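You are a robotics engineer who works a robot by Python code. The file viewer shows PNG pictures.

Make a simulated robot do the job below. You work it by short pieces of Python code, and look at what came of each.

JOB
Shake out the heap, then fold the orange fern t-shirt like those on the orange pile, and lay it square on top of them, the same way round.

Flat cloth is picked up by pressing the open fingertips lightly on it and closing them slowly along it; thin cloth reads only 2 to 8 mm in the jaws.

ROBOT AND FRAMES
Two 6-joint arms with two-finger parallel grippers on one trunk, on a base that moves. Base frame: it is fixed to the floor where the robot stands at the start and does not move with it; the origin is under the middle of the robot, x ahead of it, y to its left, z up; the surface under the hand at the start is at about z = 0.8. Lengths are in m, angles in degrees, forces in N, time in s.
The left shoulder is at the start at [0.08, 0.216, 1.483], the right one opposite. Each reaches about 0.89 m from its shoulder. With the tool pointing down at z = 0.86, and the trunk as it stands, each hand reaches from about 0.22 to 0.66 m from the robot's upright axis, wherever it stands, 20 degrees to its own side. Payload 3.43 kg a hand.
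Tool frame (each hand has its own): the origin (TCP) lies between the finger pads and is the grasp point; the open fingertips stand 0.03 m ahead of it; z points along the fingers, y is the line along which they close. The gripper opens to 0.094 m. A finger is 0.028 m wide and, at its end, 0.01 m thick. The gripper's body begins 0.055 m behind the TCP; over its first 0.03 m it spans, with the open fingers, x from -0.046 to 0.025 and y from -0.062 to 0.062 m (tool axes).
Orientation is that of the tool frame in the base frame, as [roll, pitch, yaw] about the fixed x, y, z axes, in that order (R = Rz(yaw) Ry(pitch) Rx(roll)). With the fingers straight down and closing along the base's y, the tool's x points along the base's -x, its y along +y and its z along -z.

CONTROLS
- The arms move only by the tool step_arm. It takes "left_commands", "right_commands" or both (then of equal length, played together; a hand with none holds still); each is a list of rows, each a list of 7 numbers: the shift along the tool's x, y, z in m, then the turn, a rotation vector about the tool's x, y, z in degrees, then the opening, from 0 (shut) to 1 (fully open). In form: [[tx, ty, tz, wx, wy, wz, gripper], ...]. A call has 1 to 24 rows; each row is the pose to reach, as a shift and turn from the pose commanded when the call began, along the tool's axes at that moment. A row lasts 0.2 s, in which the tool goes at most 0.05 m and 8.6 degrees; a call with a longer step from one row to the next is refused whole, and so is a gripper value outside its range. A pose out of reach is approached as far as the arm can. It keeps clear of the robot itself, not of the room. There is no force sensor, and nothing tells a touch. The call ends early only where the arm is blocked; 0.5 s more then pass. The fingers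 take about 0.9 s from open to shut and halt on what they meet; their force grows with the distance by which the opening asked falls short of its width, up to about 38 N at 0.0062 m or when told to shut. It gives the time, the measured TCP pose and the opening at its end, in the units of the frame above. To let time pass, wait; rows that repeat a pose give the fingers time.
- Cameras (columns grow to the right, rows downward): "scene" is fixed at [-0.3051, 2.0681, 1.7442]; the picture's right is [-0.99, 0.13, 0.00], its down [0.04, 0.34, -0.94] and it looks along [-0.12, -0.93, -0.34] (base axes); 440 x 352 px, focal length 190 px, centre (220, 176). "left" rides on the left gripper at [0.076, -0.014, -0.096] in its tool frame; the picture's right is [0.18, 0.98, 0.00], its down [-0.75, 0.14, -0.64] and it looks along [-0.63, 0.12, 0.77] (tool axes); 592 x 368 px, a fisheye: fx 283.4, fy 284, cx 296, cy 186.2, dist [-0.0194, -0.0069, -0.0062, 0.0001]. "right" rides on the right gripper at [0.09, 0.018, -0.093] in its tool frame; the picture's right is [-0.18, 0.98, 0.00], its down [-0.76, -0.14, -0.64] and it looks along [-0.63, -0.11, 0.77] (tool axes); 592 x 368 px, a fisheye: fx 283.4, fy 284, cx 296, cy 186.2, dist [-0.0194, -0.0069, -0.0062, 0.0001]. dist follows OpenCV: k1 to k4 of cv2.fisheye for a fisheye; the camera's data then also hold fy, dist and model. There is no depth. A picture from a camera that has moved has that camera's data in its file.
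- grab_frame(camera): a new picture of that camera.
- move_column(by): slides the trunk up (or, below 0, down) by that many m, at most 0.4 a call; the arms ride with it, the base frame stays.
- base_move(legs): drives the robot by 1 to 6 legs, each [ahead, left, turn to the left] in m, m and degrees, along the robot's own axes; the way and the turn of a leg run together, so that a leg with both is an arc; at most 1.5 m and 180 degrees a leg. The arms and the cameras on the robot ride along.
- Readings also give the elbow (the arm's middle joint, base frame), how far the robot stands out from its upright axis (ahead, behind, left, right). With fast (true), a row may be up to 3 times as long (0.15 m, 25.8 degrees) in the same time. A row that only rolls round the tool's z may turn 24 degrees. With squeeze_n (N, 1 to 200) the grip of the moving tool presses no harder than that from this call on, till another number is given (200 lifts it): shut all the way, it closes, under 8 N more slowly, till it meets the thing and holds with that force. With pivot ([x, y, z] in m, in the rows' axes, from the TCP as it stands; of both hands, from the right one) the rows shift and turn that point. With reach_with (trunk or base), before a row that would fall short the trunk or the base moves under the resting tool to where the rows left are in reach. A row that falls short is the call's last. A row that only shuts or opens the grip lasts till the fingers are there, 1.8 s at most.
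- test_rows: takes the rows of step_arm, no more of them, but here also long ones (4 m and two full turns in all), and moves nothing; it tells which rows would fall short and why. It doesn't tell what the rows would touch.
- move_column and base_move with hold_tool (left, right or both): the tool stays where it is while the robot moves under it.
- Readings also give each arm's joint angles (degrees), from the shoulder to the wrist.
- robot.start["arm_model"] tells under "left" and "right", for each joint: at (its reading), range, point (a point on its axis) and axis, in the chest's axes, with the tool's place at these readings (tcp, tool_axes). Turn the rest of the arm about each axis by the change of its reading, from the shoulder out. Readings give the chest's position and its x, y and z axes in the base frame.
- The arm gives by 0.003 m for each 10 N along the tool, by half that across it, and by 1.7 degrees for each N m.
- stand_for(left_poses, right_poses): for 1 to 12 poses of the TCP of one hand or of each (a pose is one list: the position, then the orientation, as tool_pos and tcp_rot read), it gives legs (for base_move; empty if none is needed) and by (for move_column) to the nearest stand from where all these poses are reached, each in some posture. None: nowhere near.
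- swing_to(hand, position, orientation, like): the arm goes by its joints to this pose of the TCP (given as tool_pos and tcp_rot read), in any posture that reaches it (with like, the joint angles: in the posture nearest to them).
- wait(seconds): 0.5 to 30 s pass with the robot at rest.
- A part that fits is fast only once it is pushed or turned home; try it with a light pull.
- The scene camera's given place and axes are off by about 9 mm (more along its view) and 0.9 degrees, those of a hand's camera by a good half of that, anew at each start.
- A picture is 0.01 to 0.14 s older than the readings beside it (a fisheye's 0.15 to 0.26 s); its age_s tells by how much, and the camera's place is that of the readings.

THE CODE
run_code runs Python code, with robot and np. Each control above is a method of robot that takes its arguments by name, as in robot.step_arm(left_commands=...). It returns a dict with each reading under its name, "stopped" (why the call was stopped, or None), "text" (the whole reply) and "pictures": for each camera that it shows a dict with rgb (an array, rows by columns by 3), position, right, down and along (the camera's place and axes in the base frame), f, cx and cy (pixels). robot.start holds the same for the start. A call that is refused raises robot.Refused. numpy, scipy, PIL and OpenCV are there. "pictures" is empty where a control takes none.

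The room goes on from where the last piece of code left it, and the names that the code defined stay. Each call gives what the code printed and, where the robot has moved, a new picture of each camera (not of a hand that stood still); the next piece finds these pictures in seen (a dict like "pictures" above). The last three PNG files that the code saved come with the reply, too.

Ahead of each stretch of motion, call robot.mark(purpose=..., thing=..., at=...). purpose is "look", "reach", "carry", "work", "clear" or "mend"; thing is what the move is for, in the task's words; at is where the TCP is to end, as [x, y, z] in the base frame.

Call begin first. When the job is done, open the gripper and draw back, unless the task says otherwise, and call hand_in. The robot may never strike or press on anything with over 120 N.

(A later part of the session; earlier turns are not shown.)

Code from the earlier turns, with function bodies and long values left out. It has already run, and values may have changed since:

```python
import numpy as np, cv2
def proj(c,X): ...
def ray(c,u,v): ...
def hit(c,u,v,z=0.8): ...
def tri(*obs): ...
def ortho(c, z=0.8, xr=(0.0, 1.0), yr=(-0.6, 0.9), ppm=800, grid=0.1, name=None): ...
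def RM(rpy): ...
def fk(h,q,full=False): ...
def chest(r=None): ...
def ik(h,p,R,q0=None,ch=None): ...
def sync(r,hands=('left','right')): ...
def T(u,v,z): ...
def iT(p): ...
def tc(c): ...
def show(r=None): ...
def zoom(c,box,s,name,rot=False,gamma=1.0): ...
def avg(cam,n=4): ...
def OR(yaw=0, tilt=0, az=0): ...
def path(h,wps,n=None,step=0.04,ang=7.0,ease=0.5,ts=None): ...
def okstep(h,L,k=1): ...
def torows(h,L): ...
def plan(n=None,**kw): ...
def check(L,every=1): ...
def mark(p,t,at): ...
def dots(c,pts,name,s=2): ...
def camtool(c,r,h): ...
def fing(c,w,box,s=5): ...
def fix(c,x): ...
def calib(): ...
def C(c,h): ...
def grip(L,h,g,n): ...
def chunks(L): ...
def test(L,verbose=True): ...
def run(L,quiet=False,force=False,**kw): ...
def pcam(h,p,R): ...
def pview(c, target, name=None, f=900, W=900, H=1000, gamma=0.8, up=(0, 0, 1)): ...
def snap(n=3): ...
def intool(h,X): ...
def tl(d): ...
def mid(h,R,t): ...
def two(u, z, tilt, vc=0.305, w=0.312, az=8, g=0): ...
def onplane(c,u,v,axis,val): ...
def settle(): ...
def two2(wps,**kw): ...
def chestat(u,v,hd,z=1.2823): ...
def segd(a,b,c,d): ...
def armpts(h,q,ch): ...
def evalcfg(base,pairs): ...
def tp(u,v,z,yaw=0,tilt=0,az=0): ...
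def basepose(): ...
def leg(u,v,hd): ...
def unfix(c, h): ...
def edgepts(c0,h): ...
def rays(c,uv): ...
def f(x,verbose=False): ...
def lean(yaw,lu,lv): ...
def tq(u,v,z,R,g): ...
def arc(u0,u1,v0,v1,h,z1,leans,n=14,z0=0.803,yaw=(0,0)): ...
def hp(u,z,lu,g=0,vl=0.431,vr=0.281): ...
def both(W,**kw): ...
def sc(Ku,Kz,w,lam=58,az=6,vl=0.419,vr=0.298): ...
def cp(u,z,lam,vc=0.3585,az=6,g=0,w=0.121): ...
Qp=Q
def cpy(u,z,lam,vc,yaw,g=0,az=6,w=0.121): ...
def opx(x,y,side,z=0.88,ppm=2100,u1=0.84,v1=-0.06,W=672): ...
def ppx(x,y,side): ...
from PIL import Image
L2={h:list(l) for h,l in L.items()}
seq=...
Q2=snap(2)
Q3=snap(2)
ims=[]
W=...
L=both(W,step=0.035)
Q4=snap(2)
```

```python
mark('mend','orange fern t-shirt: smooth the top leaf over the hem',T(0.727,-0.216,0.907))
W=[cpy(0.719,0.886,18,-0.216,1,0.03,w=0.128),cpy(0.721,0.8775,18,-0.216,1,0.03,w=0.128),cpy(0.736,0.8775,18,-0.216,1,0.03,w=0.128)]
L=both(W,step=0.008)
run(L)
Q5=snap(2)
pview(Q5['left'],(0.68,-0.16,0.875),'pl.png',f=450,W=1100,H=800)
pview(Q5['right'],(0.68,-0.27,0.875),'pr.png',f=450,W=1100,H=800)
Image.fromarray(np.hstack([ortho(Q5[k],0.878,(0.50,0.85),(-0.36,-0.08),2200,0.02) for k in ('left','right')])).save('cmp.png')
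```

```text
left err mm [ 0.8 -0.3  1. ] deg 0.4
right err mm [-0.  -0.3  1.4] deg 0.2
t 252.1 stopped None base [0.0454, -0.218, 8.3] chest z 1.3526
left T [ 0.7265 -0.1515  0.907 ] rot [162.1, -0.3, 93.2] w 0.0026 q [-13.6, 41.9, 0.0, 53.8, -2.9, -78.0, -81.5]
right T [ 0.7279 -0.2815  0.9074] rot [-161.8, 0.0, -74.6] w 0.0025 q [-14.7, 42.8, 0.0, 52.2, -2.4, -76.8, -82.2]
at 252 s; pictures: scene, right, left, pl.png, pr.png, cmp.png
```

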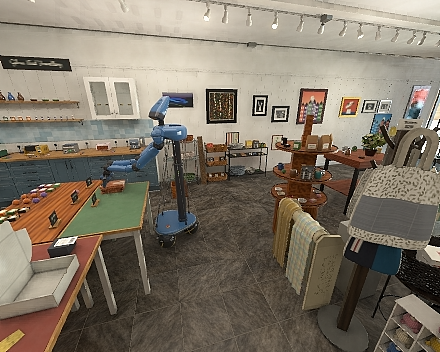

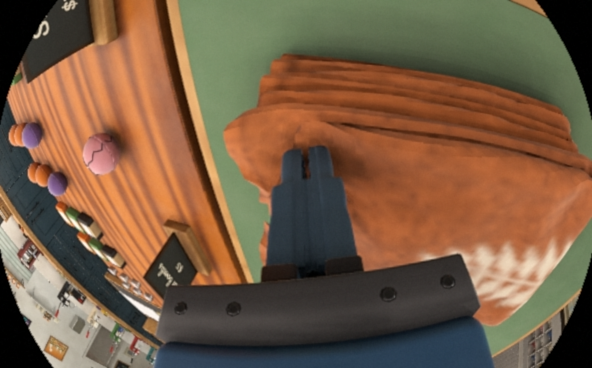

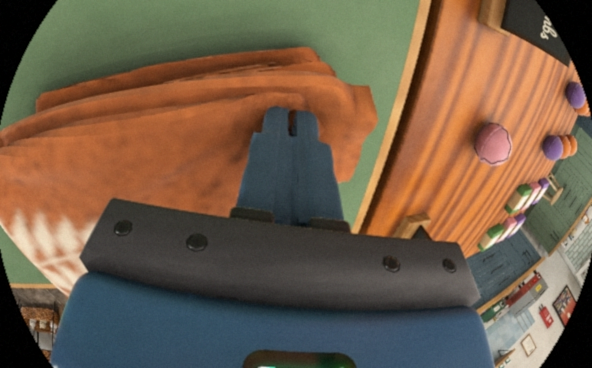

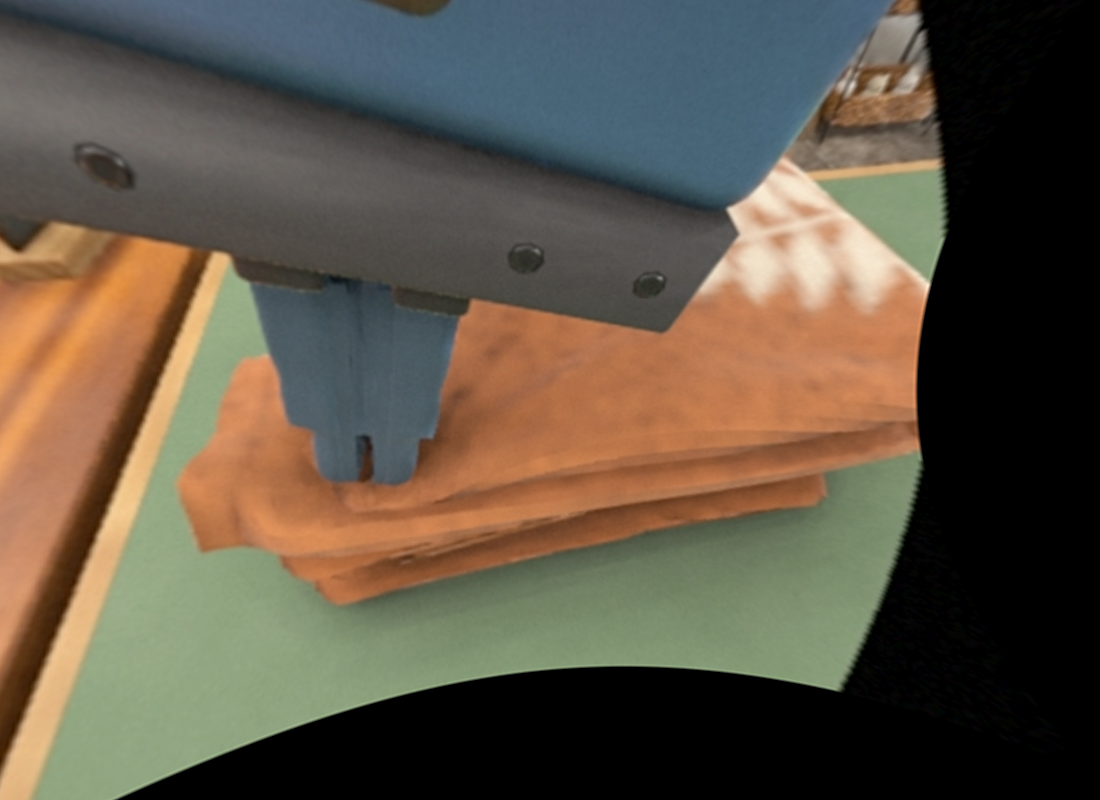

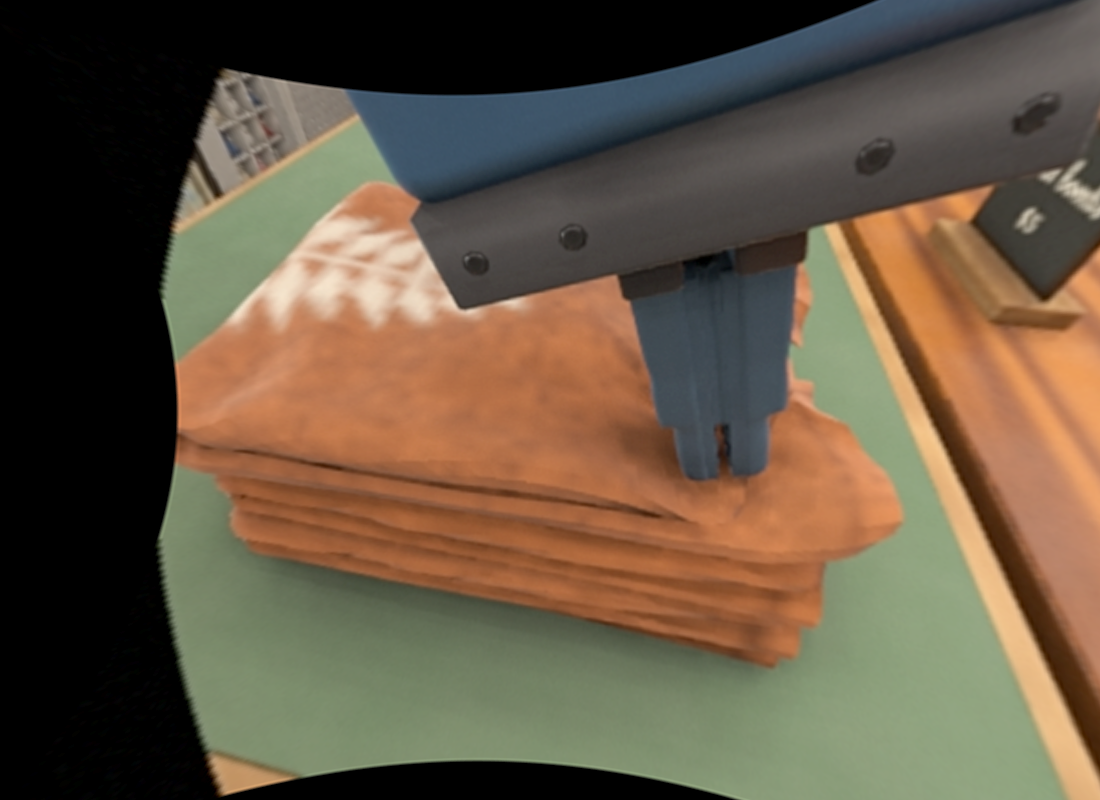

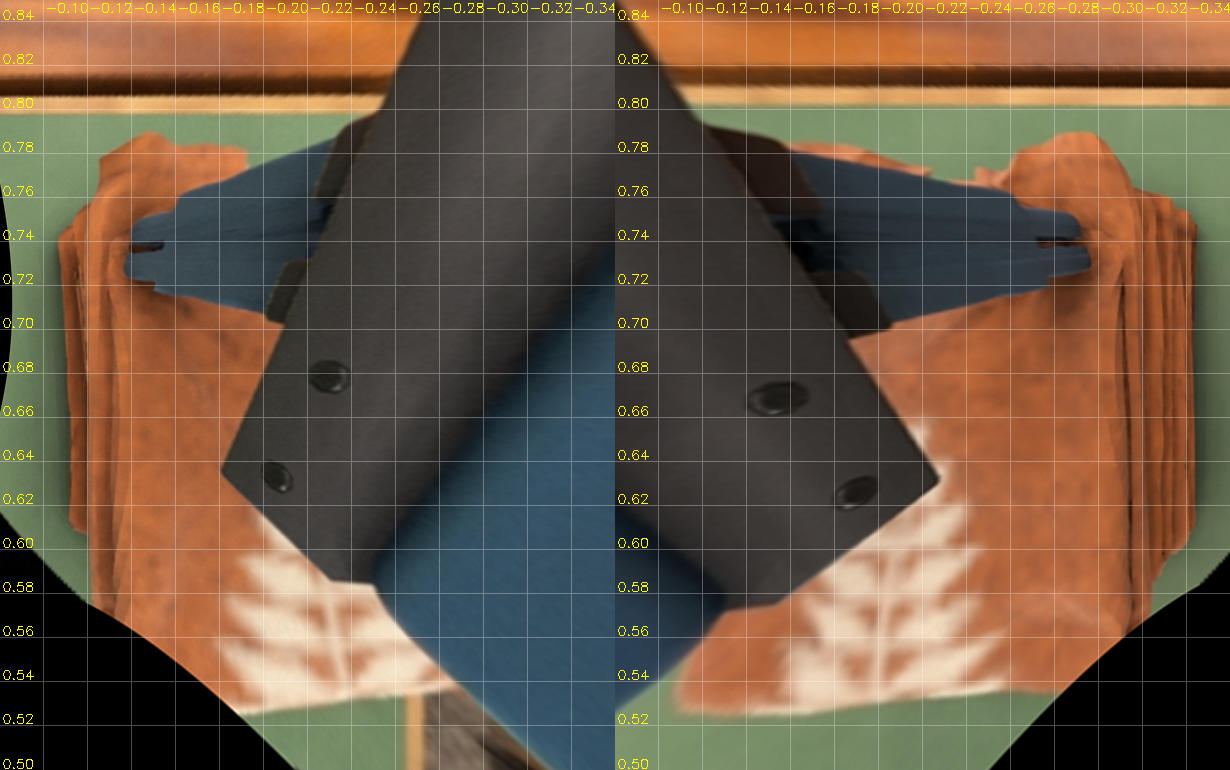

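```python
mark('mend','orange fern t-shirt: smooth the top leaf over the hem',T(0.739,-0.216,0.902))
W=[cpy(0.736,0.8730,18,-0.216,1,0.03,w=0.128),cpy(0.748,0.8730,18,-0.216,1,0.03,w=0.128)]
L=both(W,step=0.005)
run(L)
Q6=snap(2)
pview(Q6['left'],(0.70,-0.16,0.875),'pl.png',f=450,W=1100,H=800)
pview(Q6['right'],(0.70,-0.27,0.875),'pr.png',f=450,W=1100,H=800)
Image.fromarray(np.hstack([ortho(Q6[k],0.878,(0.50,0.85),(-0.36,-0.08),2200,0.02) for k in ('left','right')])).save('cmp.png')
```

```text
left err mm [ 1.1 -1.1  0.4] deg 0.4
right err mm [ 0.3 -0.7  1.3] deg 0.2
t 254.0 stopped None base [0.0454, -0.218, 8.3] chest z 1.3526
left T [ 0.7388 -0.1523  0.9019] rot [162.1, -0.3, 93.2] w 0.0028 q [-13.4, 45.3, 0.0, 46.5, -2.9, -74.1, -81.5]
right T [ 0.7402 -0.2818  0.9028] rot [-161.8, 0.0, -74.6] w 0.0026 q [-14.3, 46.2, 0.0, 44.9, -2.3, -73.0, -82.5]
at 254 s; pictures: scene, right, left, pl.png, pr.png, cmp.png
```

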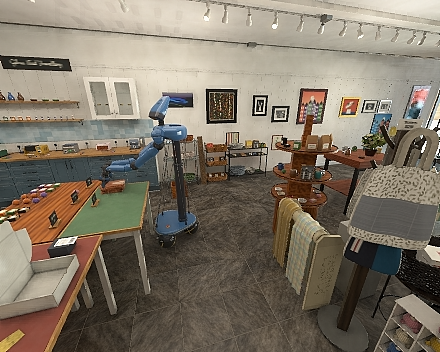

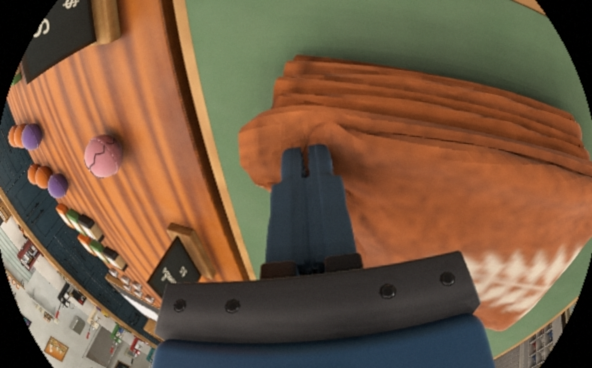

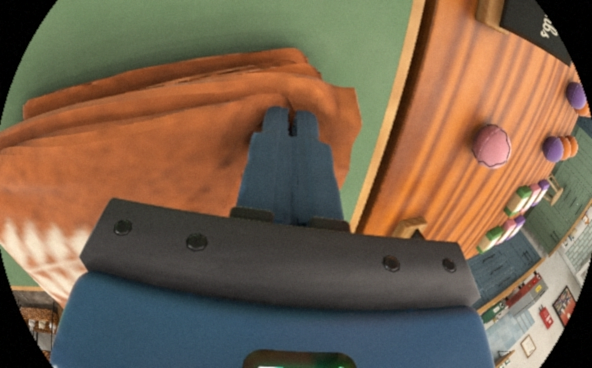

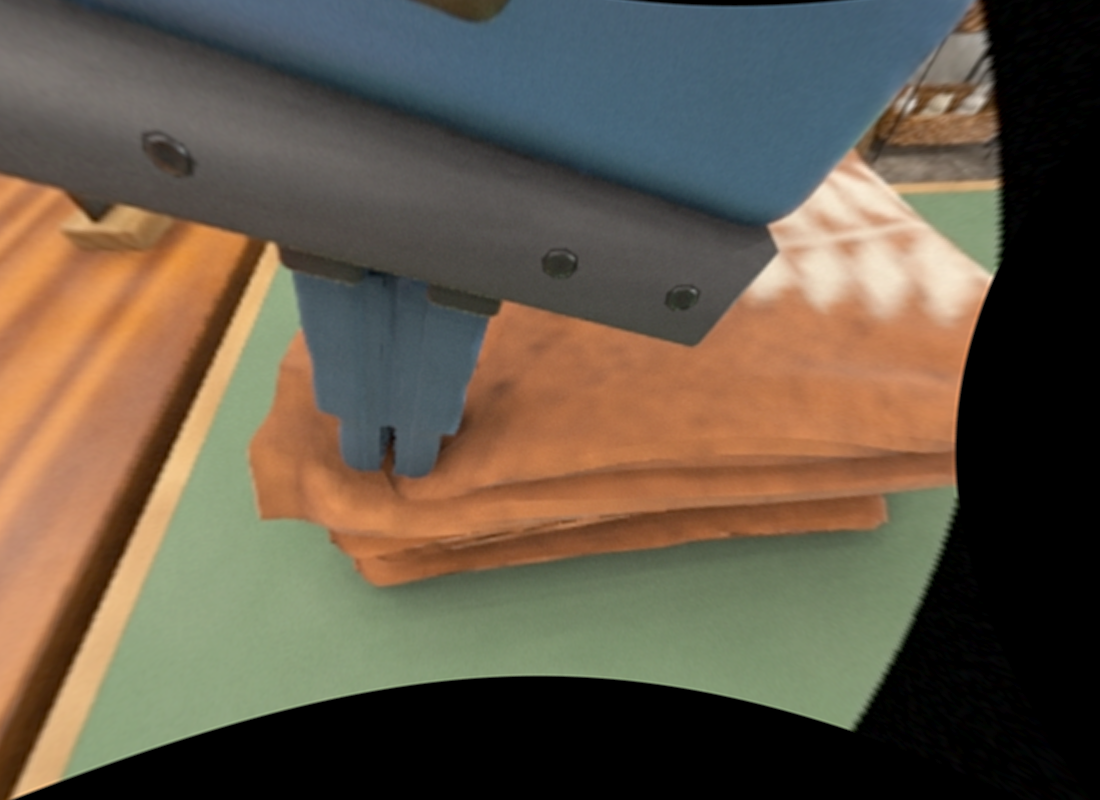

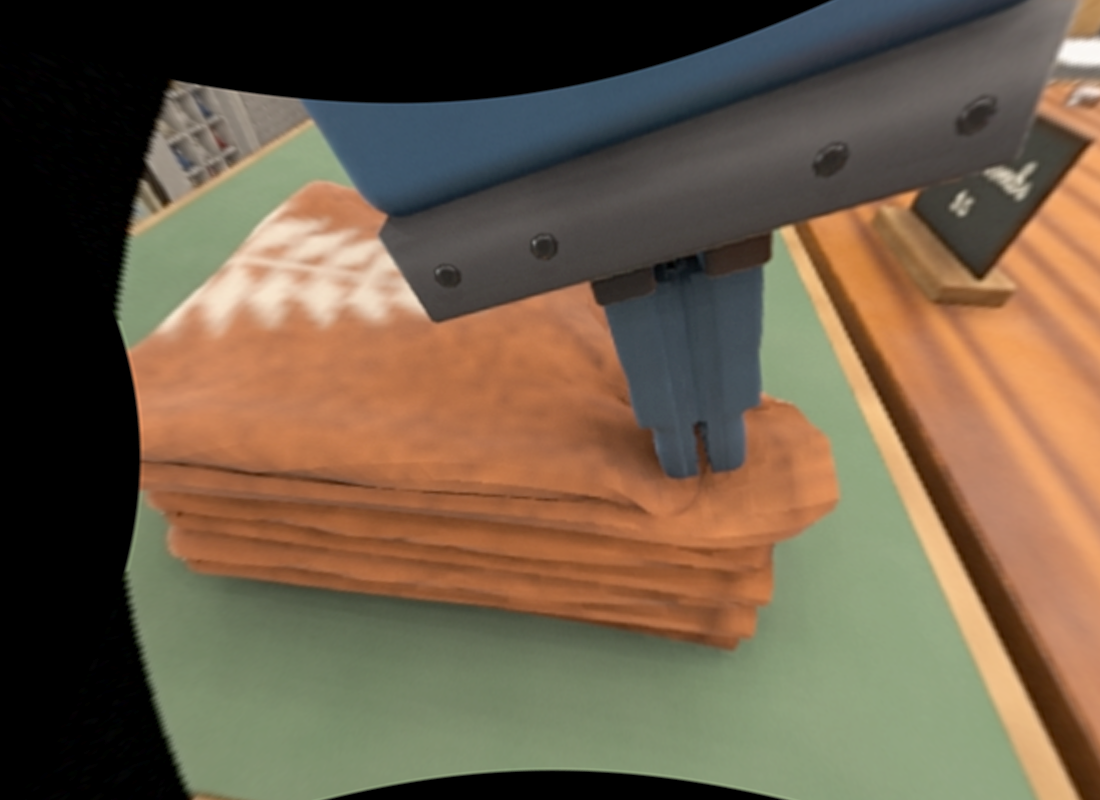

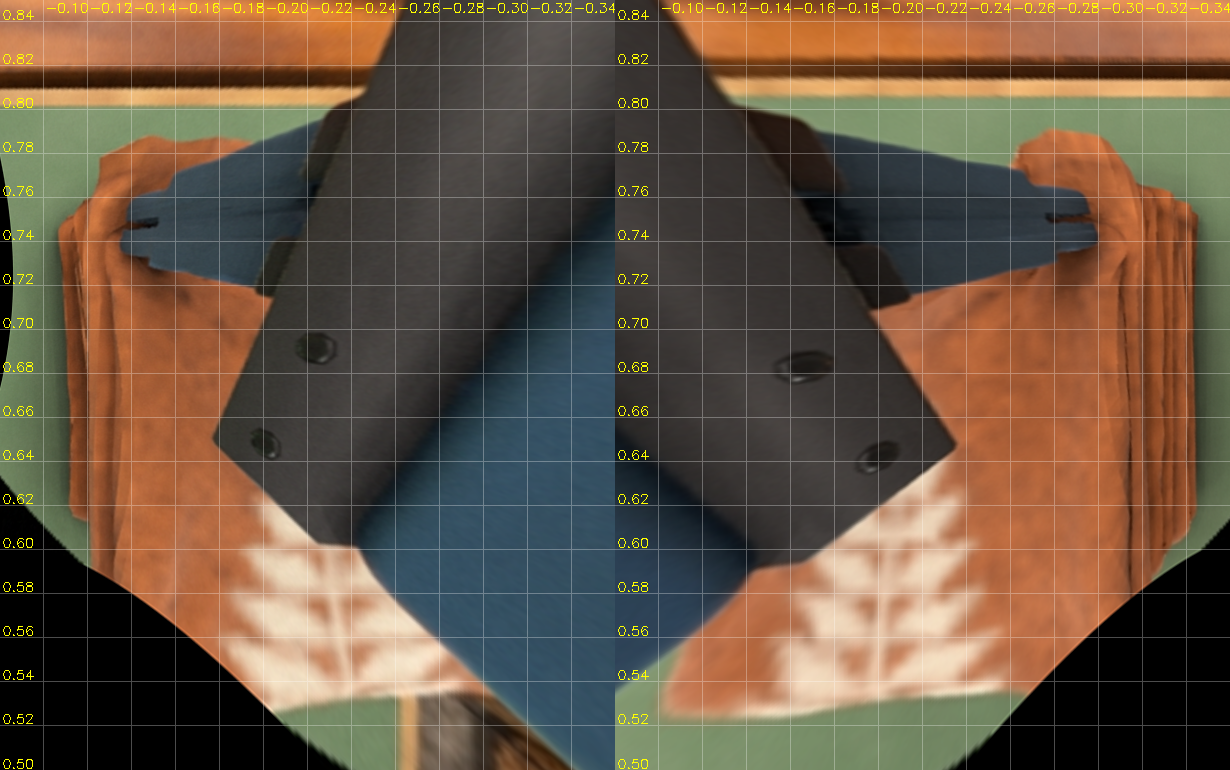

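```python
mark('mend','orange fern t-shirt: smooth the top leaf over the hem',T(0.709,-0.216,0.897))
W=[cpy(0.746,0.890,18,-0.216,1,0.03,w=0.126),cpy(0.732,0.898,18,-0.216,1,0.03,w=0.124),cpy(0.719,0.890,18,-0.216,1,0.03,w=0.122),cpy(0.718,0.8685,18,-0.216,1,0.03,w=0.122)]
L=both(W,step=0.011)
run(L)
Q7=snap(2)
pview(Q7['left'],(0.69,-0.16,0.875),'pl.png',f=450,W=1100,H=800)
pview(Q7['right'],(0.69,-0.27,0.875),'pr.png',f=450,W=1100,H=800)
Image.fromarray(np.hstack([ortho(Q7[k],0.878,(0.50,0.85),(-0.36,-0.08),2200,0.02) for k in ('left','right')])).save('cmp.png')
```

```text
left err mm [ 1.4 -0.6  4.6] deg 0.5
right err mm [ 0.8 -0.2  4.7] deg 0.6
t 256.1 stopped None base [0.0453, -0.218, 8.3] chest z 1.3528
left T [ 0.7091 -0.1548  0.9016] rot [161.7, -0.4, 93.2] w 0.0024 q [-14.3, 38.4, 0.0, 58.8, -3.2, -79.3, -80.8]
right T [ 0.7107 -0.2783  0.9017] rot [-161.4, 0.0, -74.6] w 0.0022 q [-15.4, 39.3, 0.0, 57.3, -2.6, -78.2, -81.6]
at 256 s; pictures: scene, right, left, pl.png, pr.png, cmp.png
```

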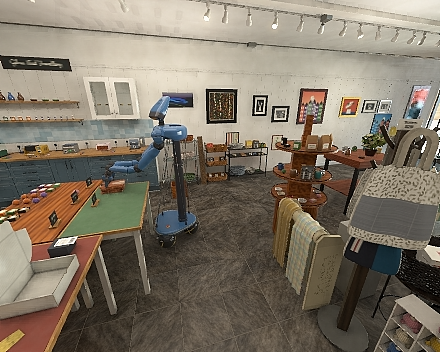

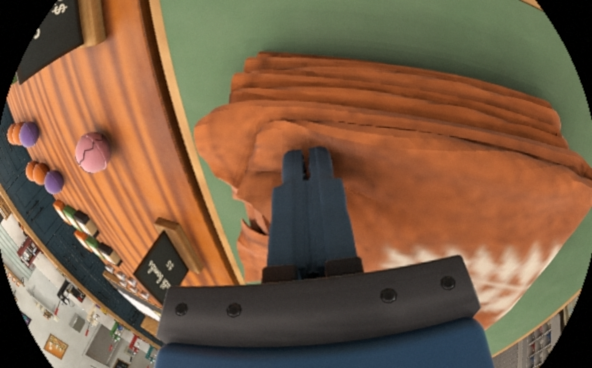

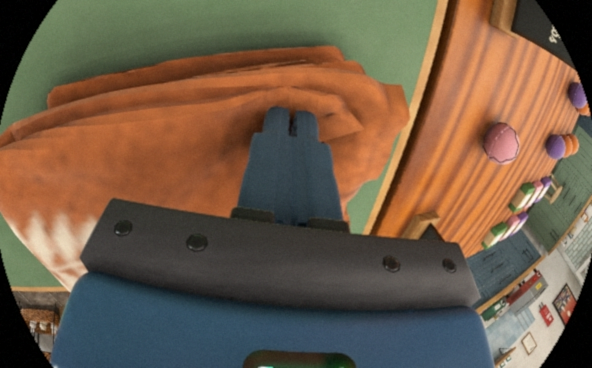

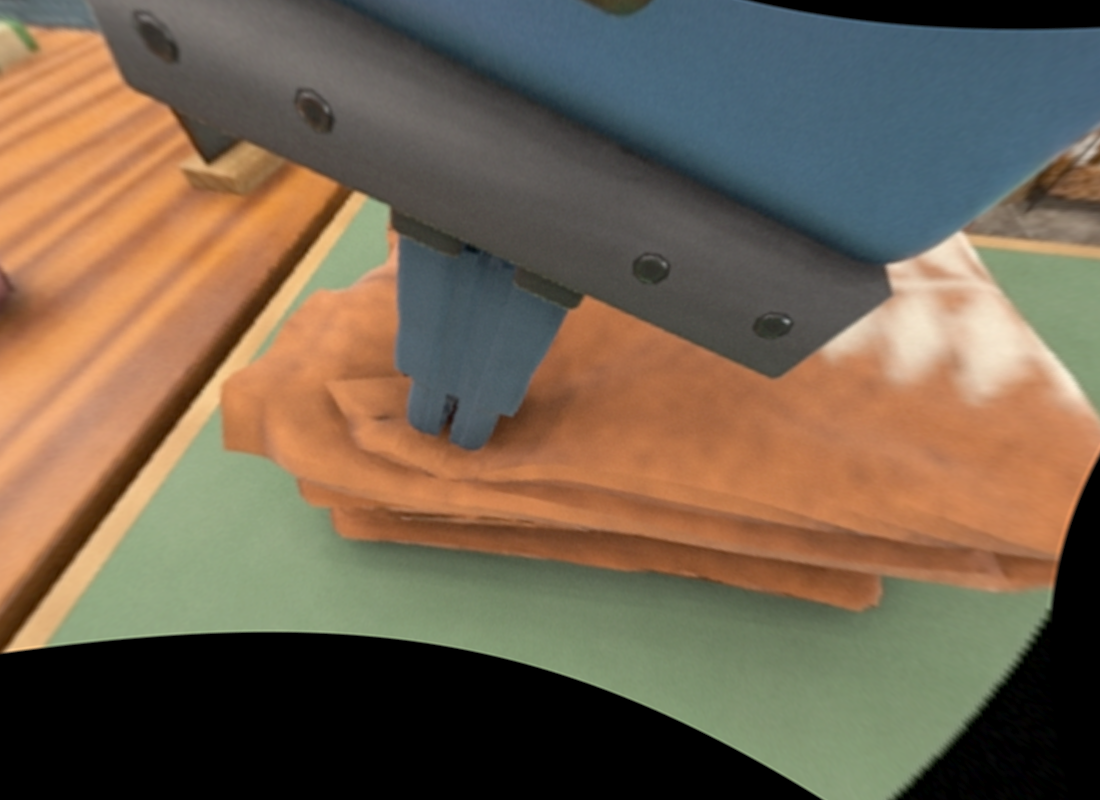

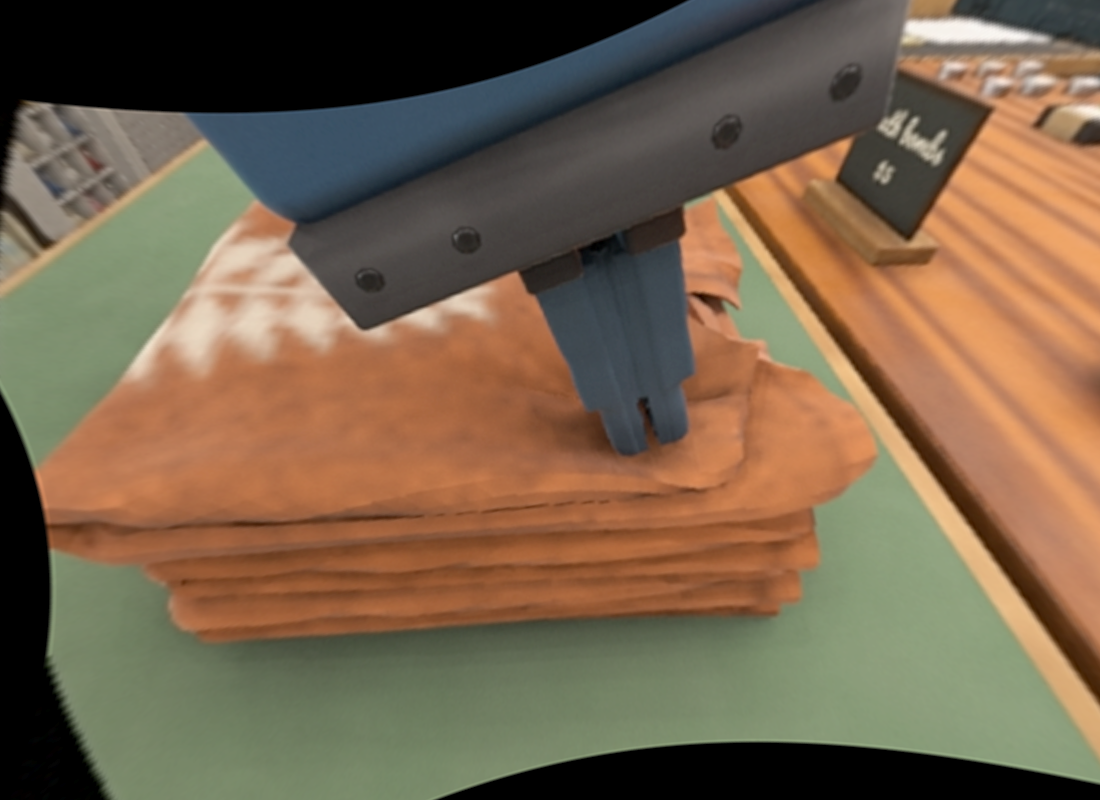

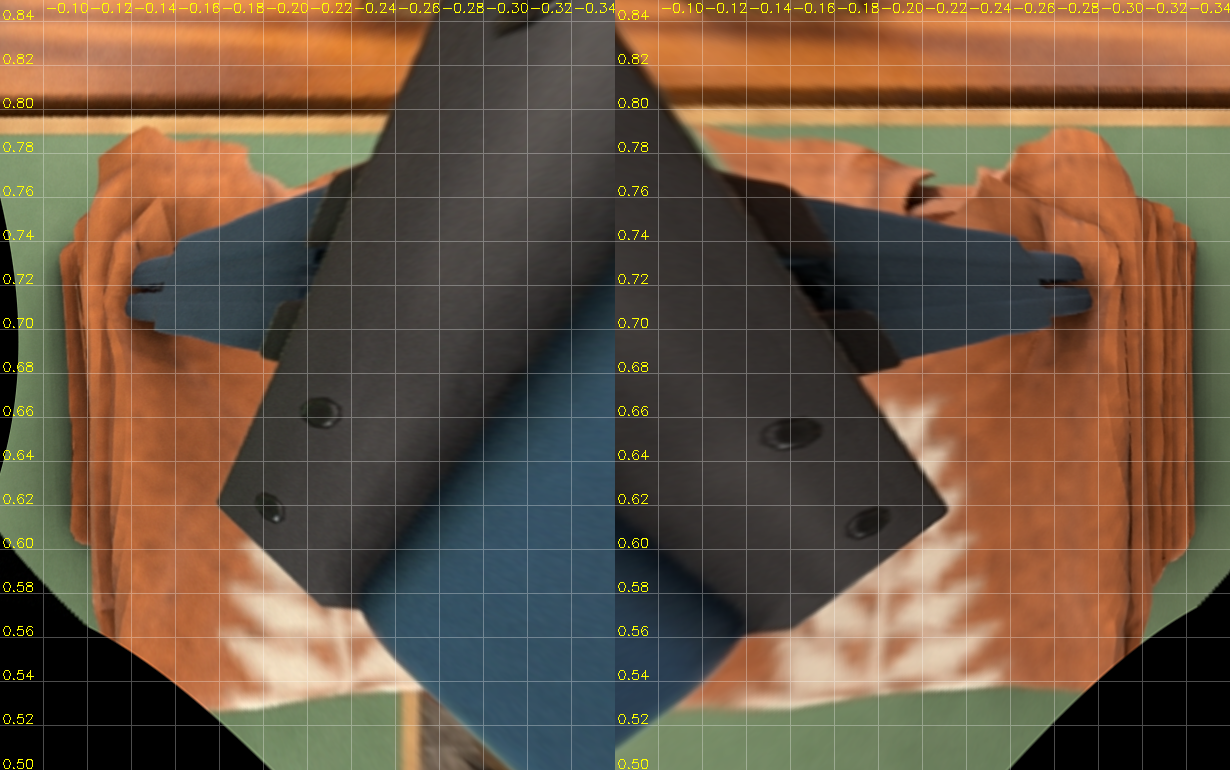

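```python
mark('mend','orange fern t-shirt: smooth the top leaf over the hem',T(0.722,-0.216,0.90))
W=[cpy(0.719,0.8708,18,-0.216,1,0.03,w=0.122),cpy(0.732,0.8708,18,-0.216,1,0.03,w=0.122)]
L=both(W,step=0.004)
run(L)
Q8=snap(2)
pview(Q8['left'],(0.69,-0.16,0.875),'pl.png',f=450,W=1100,H=800)
pview(Q8['right'],(0.69,-0.27,0.875),'pr.png',f=450,W=1100,H=800)
Image.fromarray(np.hstack([ortho(Q8[k],0.878,(0.50,0.85),(-0.36,-0.08),2200,0.02) for k in ('left','right')])).save('cmp.png')
```

```text
left err mm [-0.6 -0.7  2.8] deg 0.4
right err mm [-1.  -0.4  2.8] deg 0.2
t 257.6 stopped None base [0.0454, -0.218, 8.3] chest z 1.3526
left T [ 0.7211 -0.1549  0.9021] rot [162.1, -0.3, 93.2] w 0.0028 q [-14.0, 41.3, 0.0, 53.7, -3.0, -77.5, -81.0]
right T [ 0.7229 -0.2785  0.9021] rot [-161.8, 0.1, -74.6] w 0.0028 q [-15.0, 42.3, 0.0, 51.9, -2.4, -76.2, -81.9]
at 258 s; pictures: scene, right, left, pl.png, pr.png, cmp.png
```

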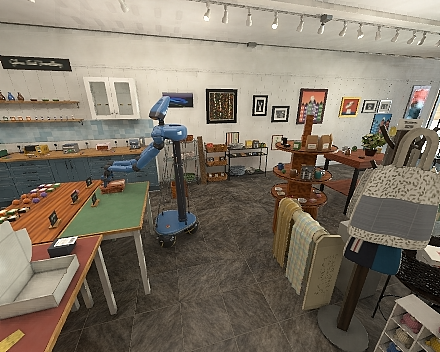

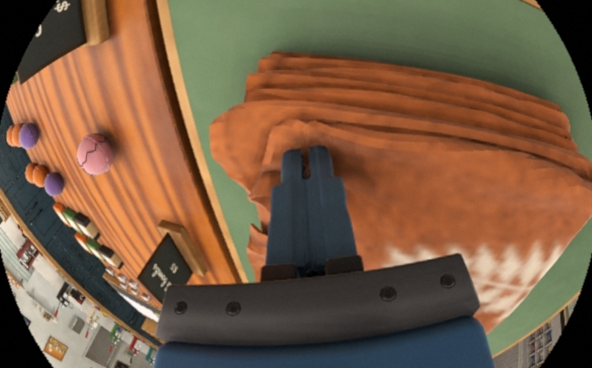

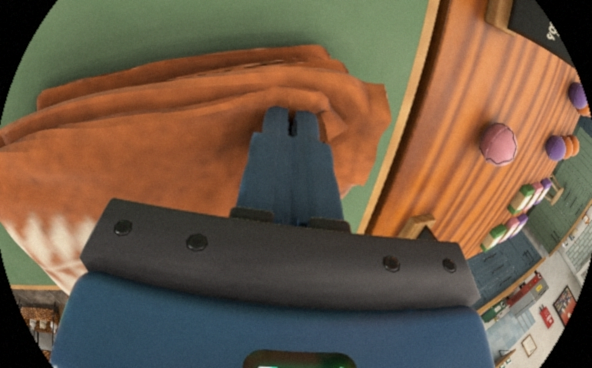

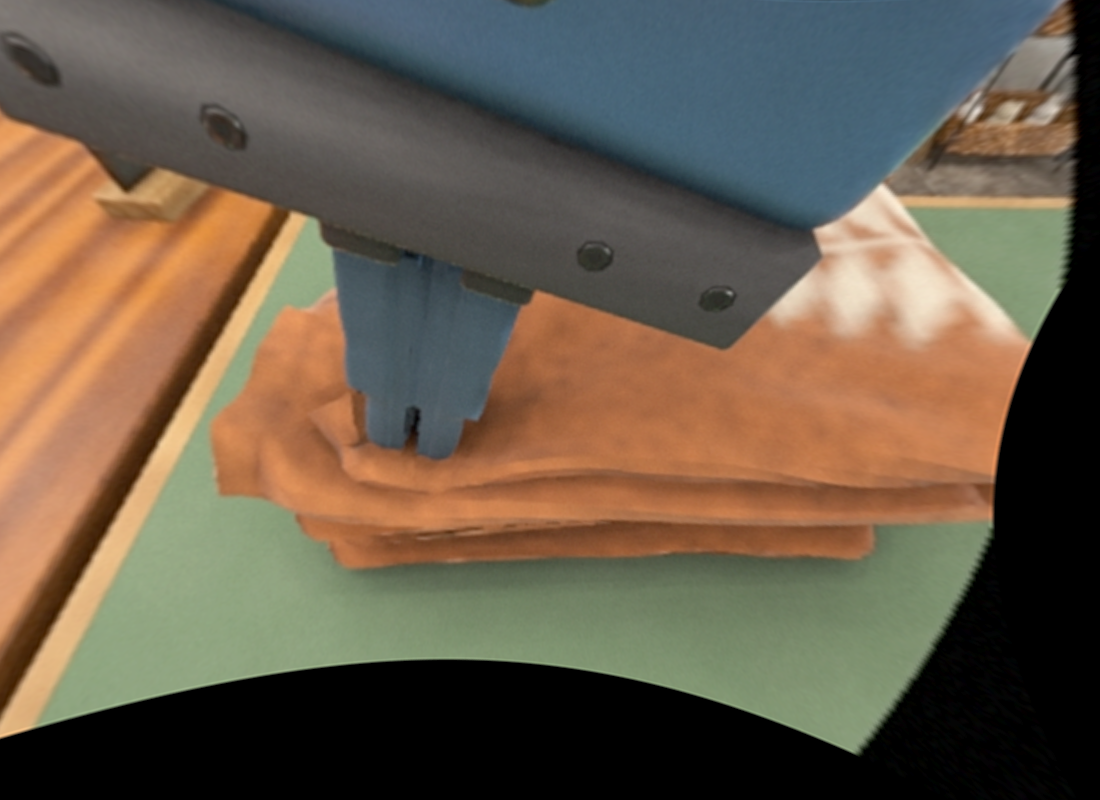

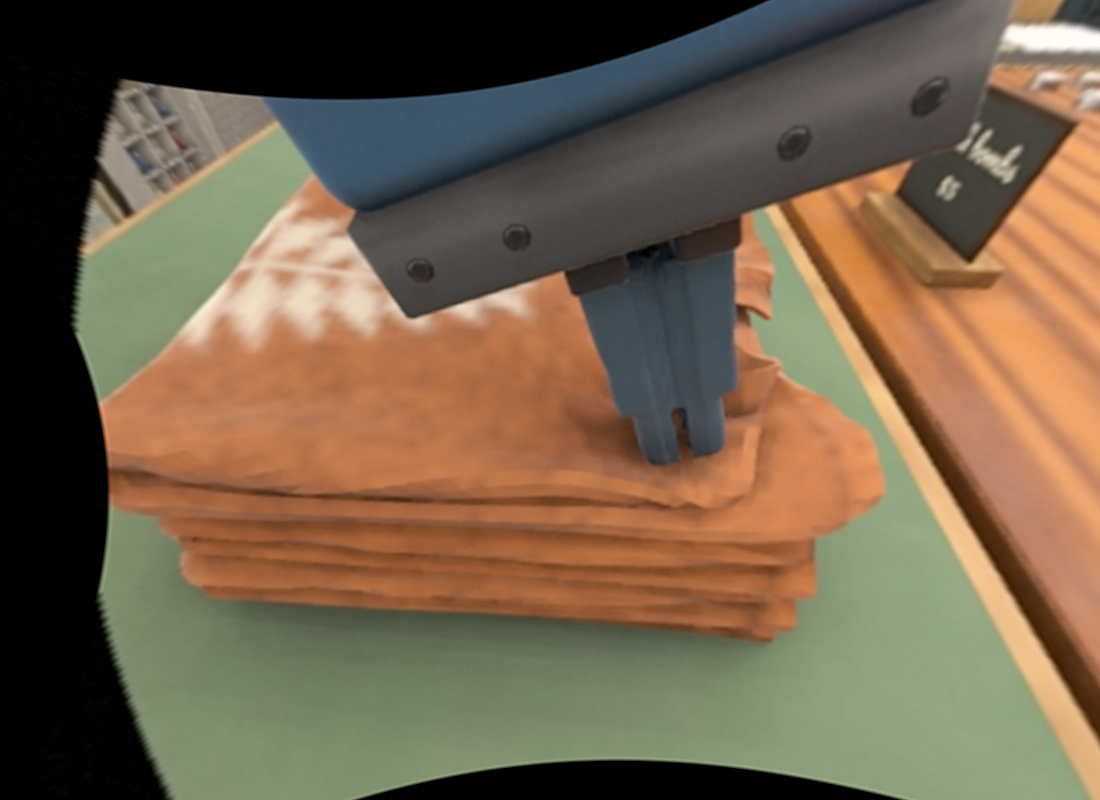

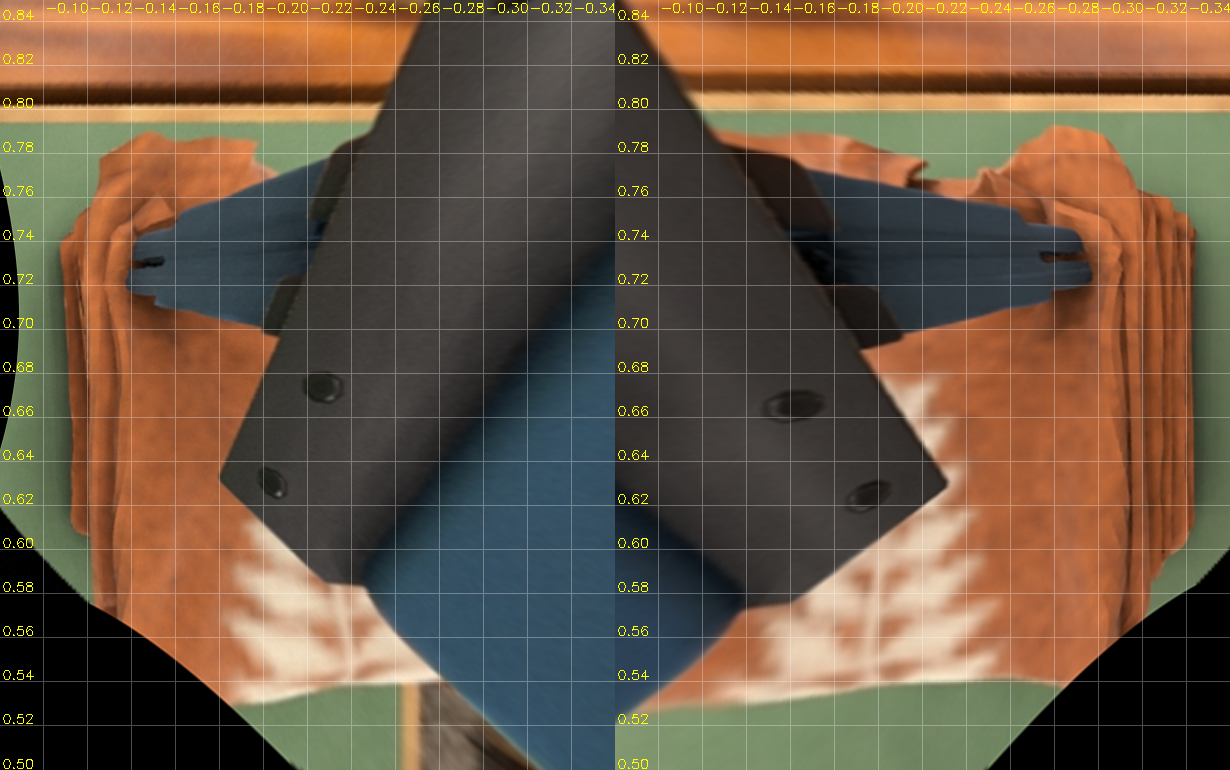

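```python
mark('mend','orange fern t-shirt: smooth the top leaf over the hem',T(0.736,-0.216,0.90))
W=[cpy(0.746,0.8708,18,-0.2165,1,0.03,w=0.124)]
L=both(W,step=0.005)
run(L)
Q9=snap(2)
pview(Q9['left'],(0.71,-0.16,0.875),'pl.png',f=600,W=1200,H=800)
pview(Q9['right'],(0.71,-0.27,0.875),'pr.png',f=600,W=1200,H=800)
Image.fromarray(np.hstack([ortho(Q9[k],0.878,(0.50,0.85),(-0.36,-0.08),2200,0.02) for k in ('left','right')])).save('cmp.png')
```

```text
left err mm [-0.  -1.2  2.5] deg 0.4
right err mm [-0.6 -0.2  2.2] deg 0.2
t 258.8 stopped None base [0.0454, -0.218, 8.3] chest z 1.3526
left T [ 0.7357 -0.1549  0.9018] rot [162.1, -0.3, 93.2] w 0.0028 q [-13.7, 44.9, 0.0, 47.1, -3.0, -74.5, -81.2]
right T [ 0.7372 -0.2798  0.9015] rot [-161.8, 0.1, -74.6] w 0.0028 q [-14.6, 45.8, 0.0, 45.2, -2.4, -73.1, -82.2]
at 259 s; pictures: scene, right, left, pl.png, pr.png, cmp.png
```

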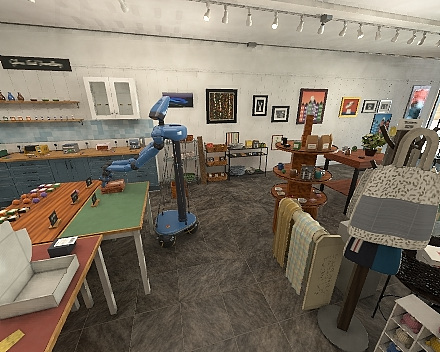

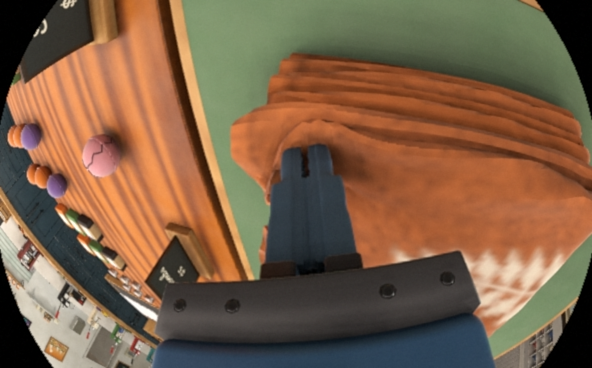

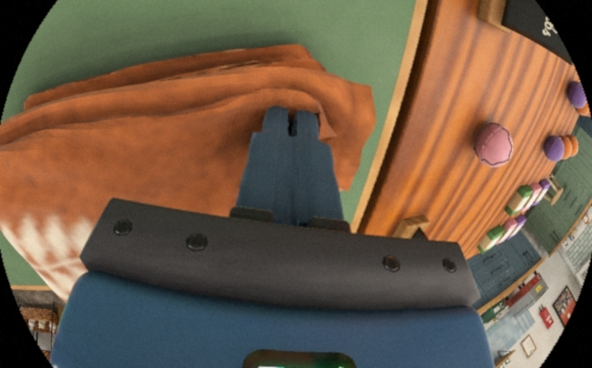

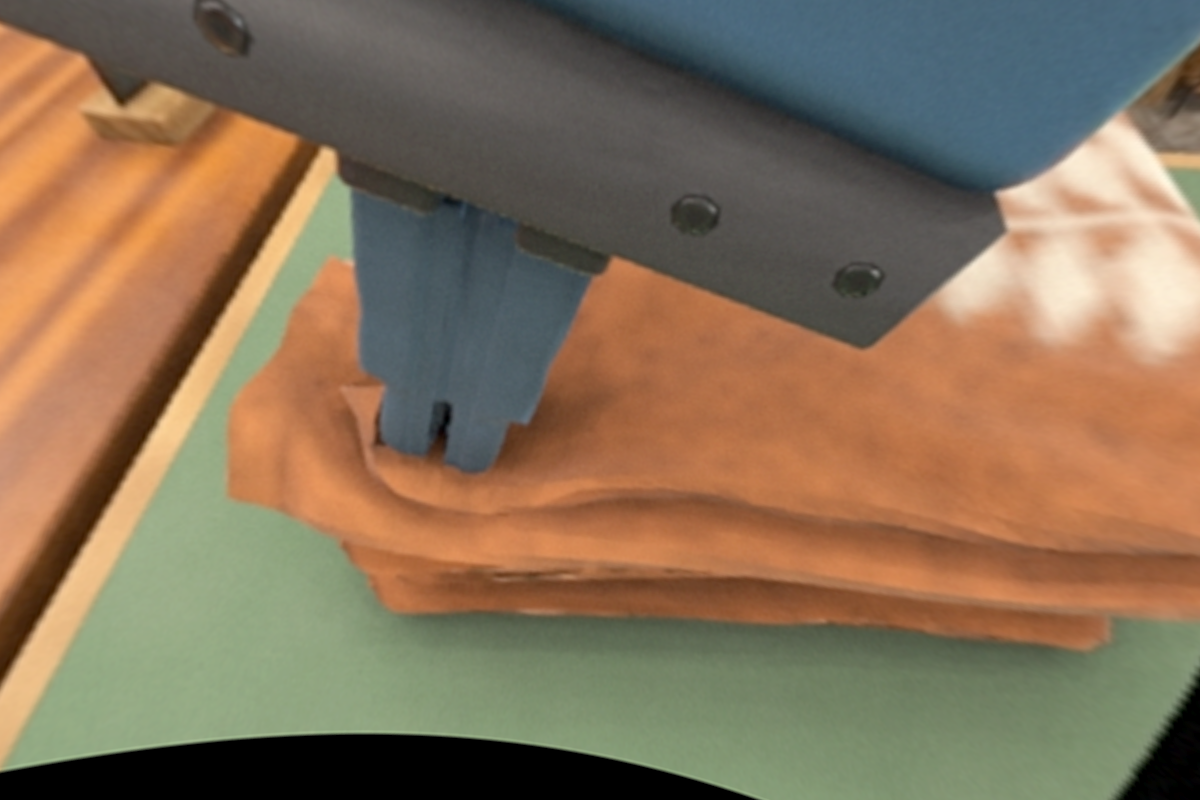

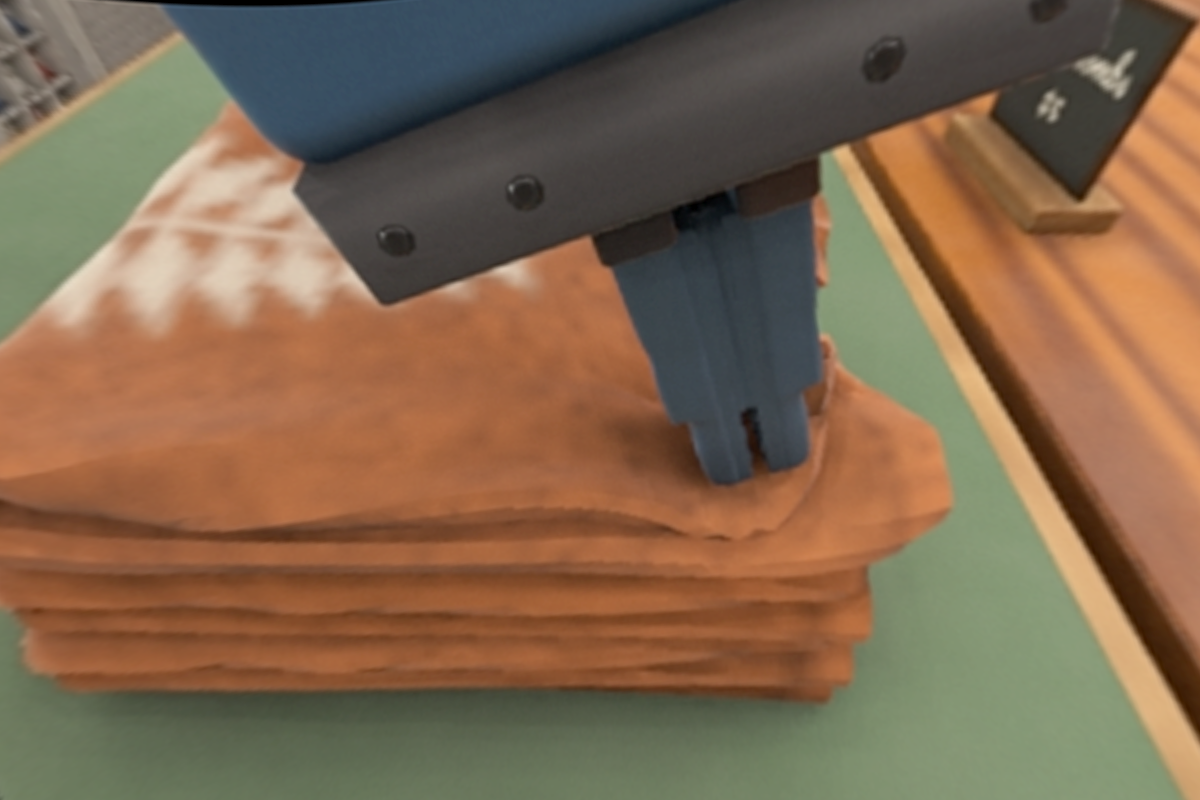

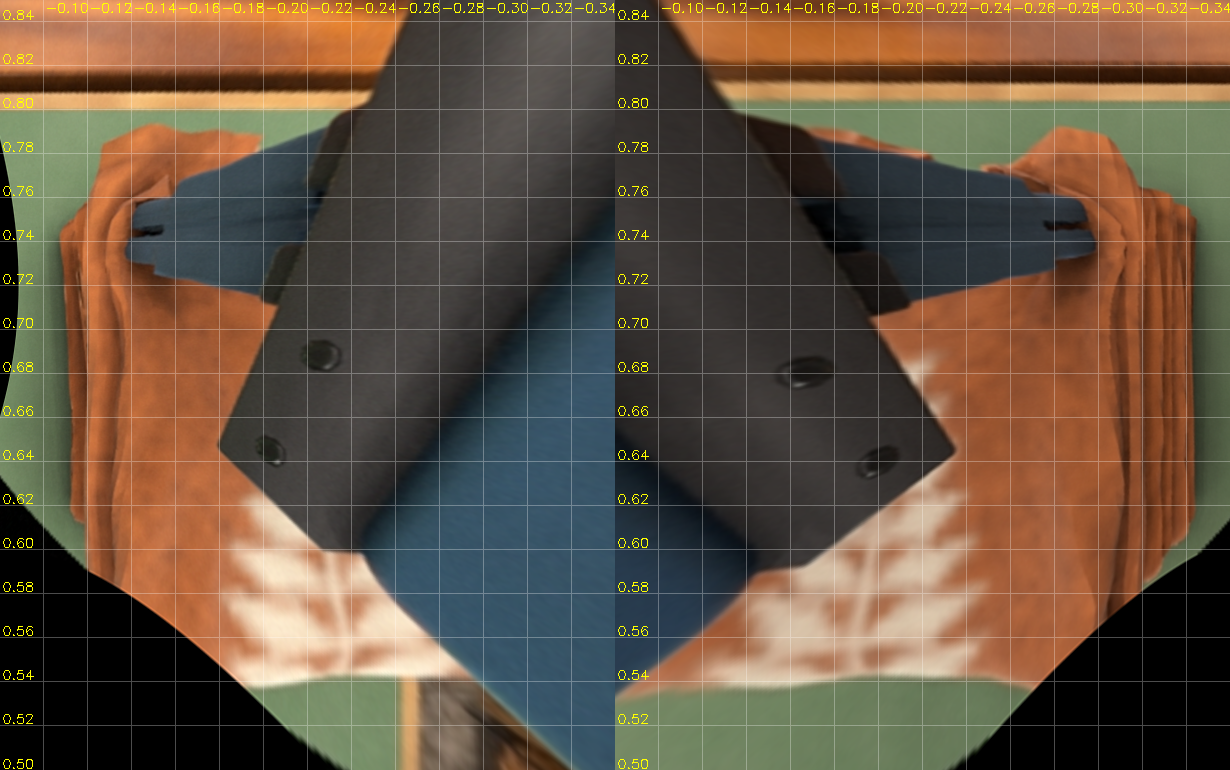

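```python
mark('clear','orange fern t-shirt',T(0.64,-0.22,1.03))
W=[cpy(0.747,0.90,18,-0.2165,1,0.03,w=0.124),cpy(0.725,0.95,19,-0.218,0.5,0.5,w=0.16),cpy(0.655,1.0,20,-0.22,0,1.0,w=0.24)]
L=both(W,step=0.03);check(L)
run(L)
Qf=snap(3)
pview(Qf['right'],(0.67,-0.28,0.85),'pr.png',f=800,W=1200,H=800)
pview(Qf['left'],(0.67,-0.16,0.85),'pl.png',f=800,W=1200,H=800)
ims=[]
for Q,z in ((Qp,0.855),(Qf,0.882)):
    ims.append(np.hstack([ortho(Q[k],z,(0.50,0.86),(-0.38,-0.06),1700,0.05) for k in ('left','right')]))
Image.fromarray(np.vstack(ims)).save('cmp.png')
```

```text
left rows 8 worst 0 maxjump 8.7 end [  -9.7   30.6    0.    96.1   -1.3 -106.8  -86.8] elbow rng 49.6 96.1 wrist -106.8 -76.6
right rows 8 worst 0 maxjump 9.2 end [ -10.6   30.9    0.    95.6   -1.6 -106.7  -86.2] elbow rng 46.8 95.6 wrist -106.7 -75.3
left err mm [ 1.2 -0.4 -0.3] deg 0.2
right err mm [ 0.1 -0.4  0.7] deg 0.2
t 261.2 stopped None base [0.0454, -0.218, 8.3] chest z 1.3526
left T [ 0.646  -0.0993  1.0279] rot [159.9, 0.1, 92.3] w 0.0935 q [-9.7, 30.6, 0.0, 96.2, -1.2, -106.8, -86.8]
right T [ 0.6449 -0.3415  1.0289] rot [-160.0, 0.0, -75.8] w 0.0935 q [-10.6, 30.8, 0.0, 96.2, -1.7, -107.0, -86.0]
at 261 s; pictures: scene, right, left, pr.png, pl.png, cmp.png
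```

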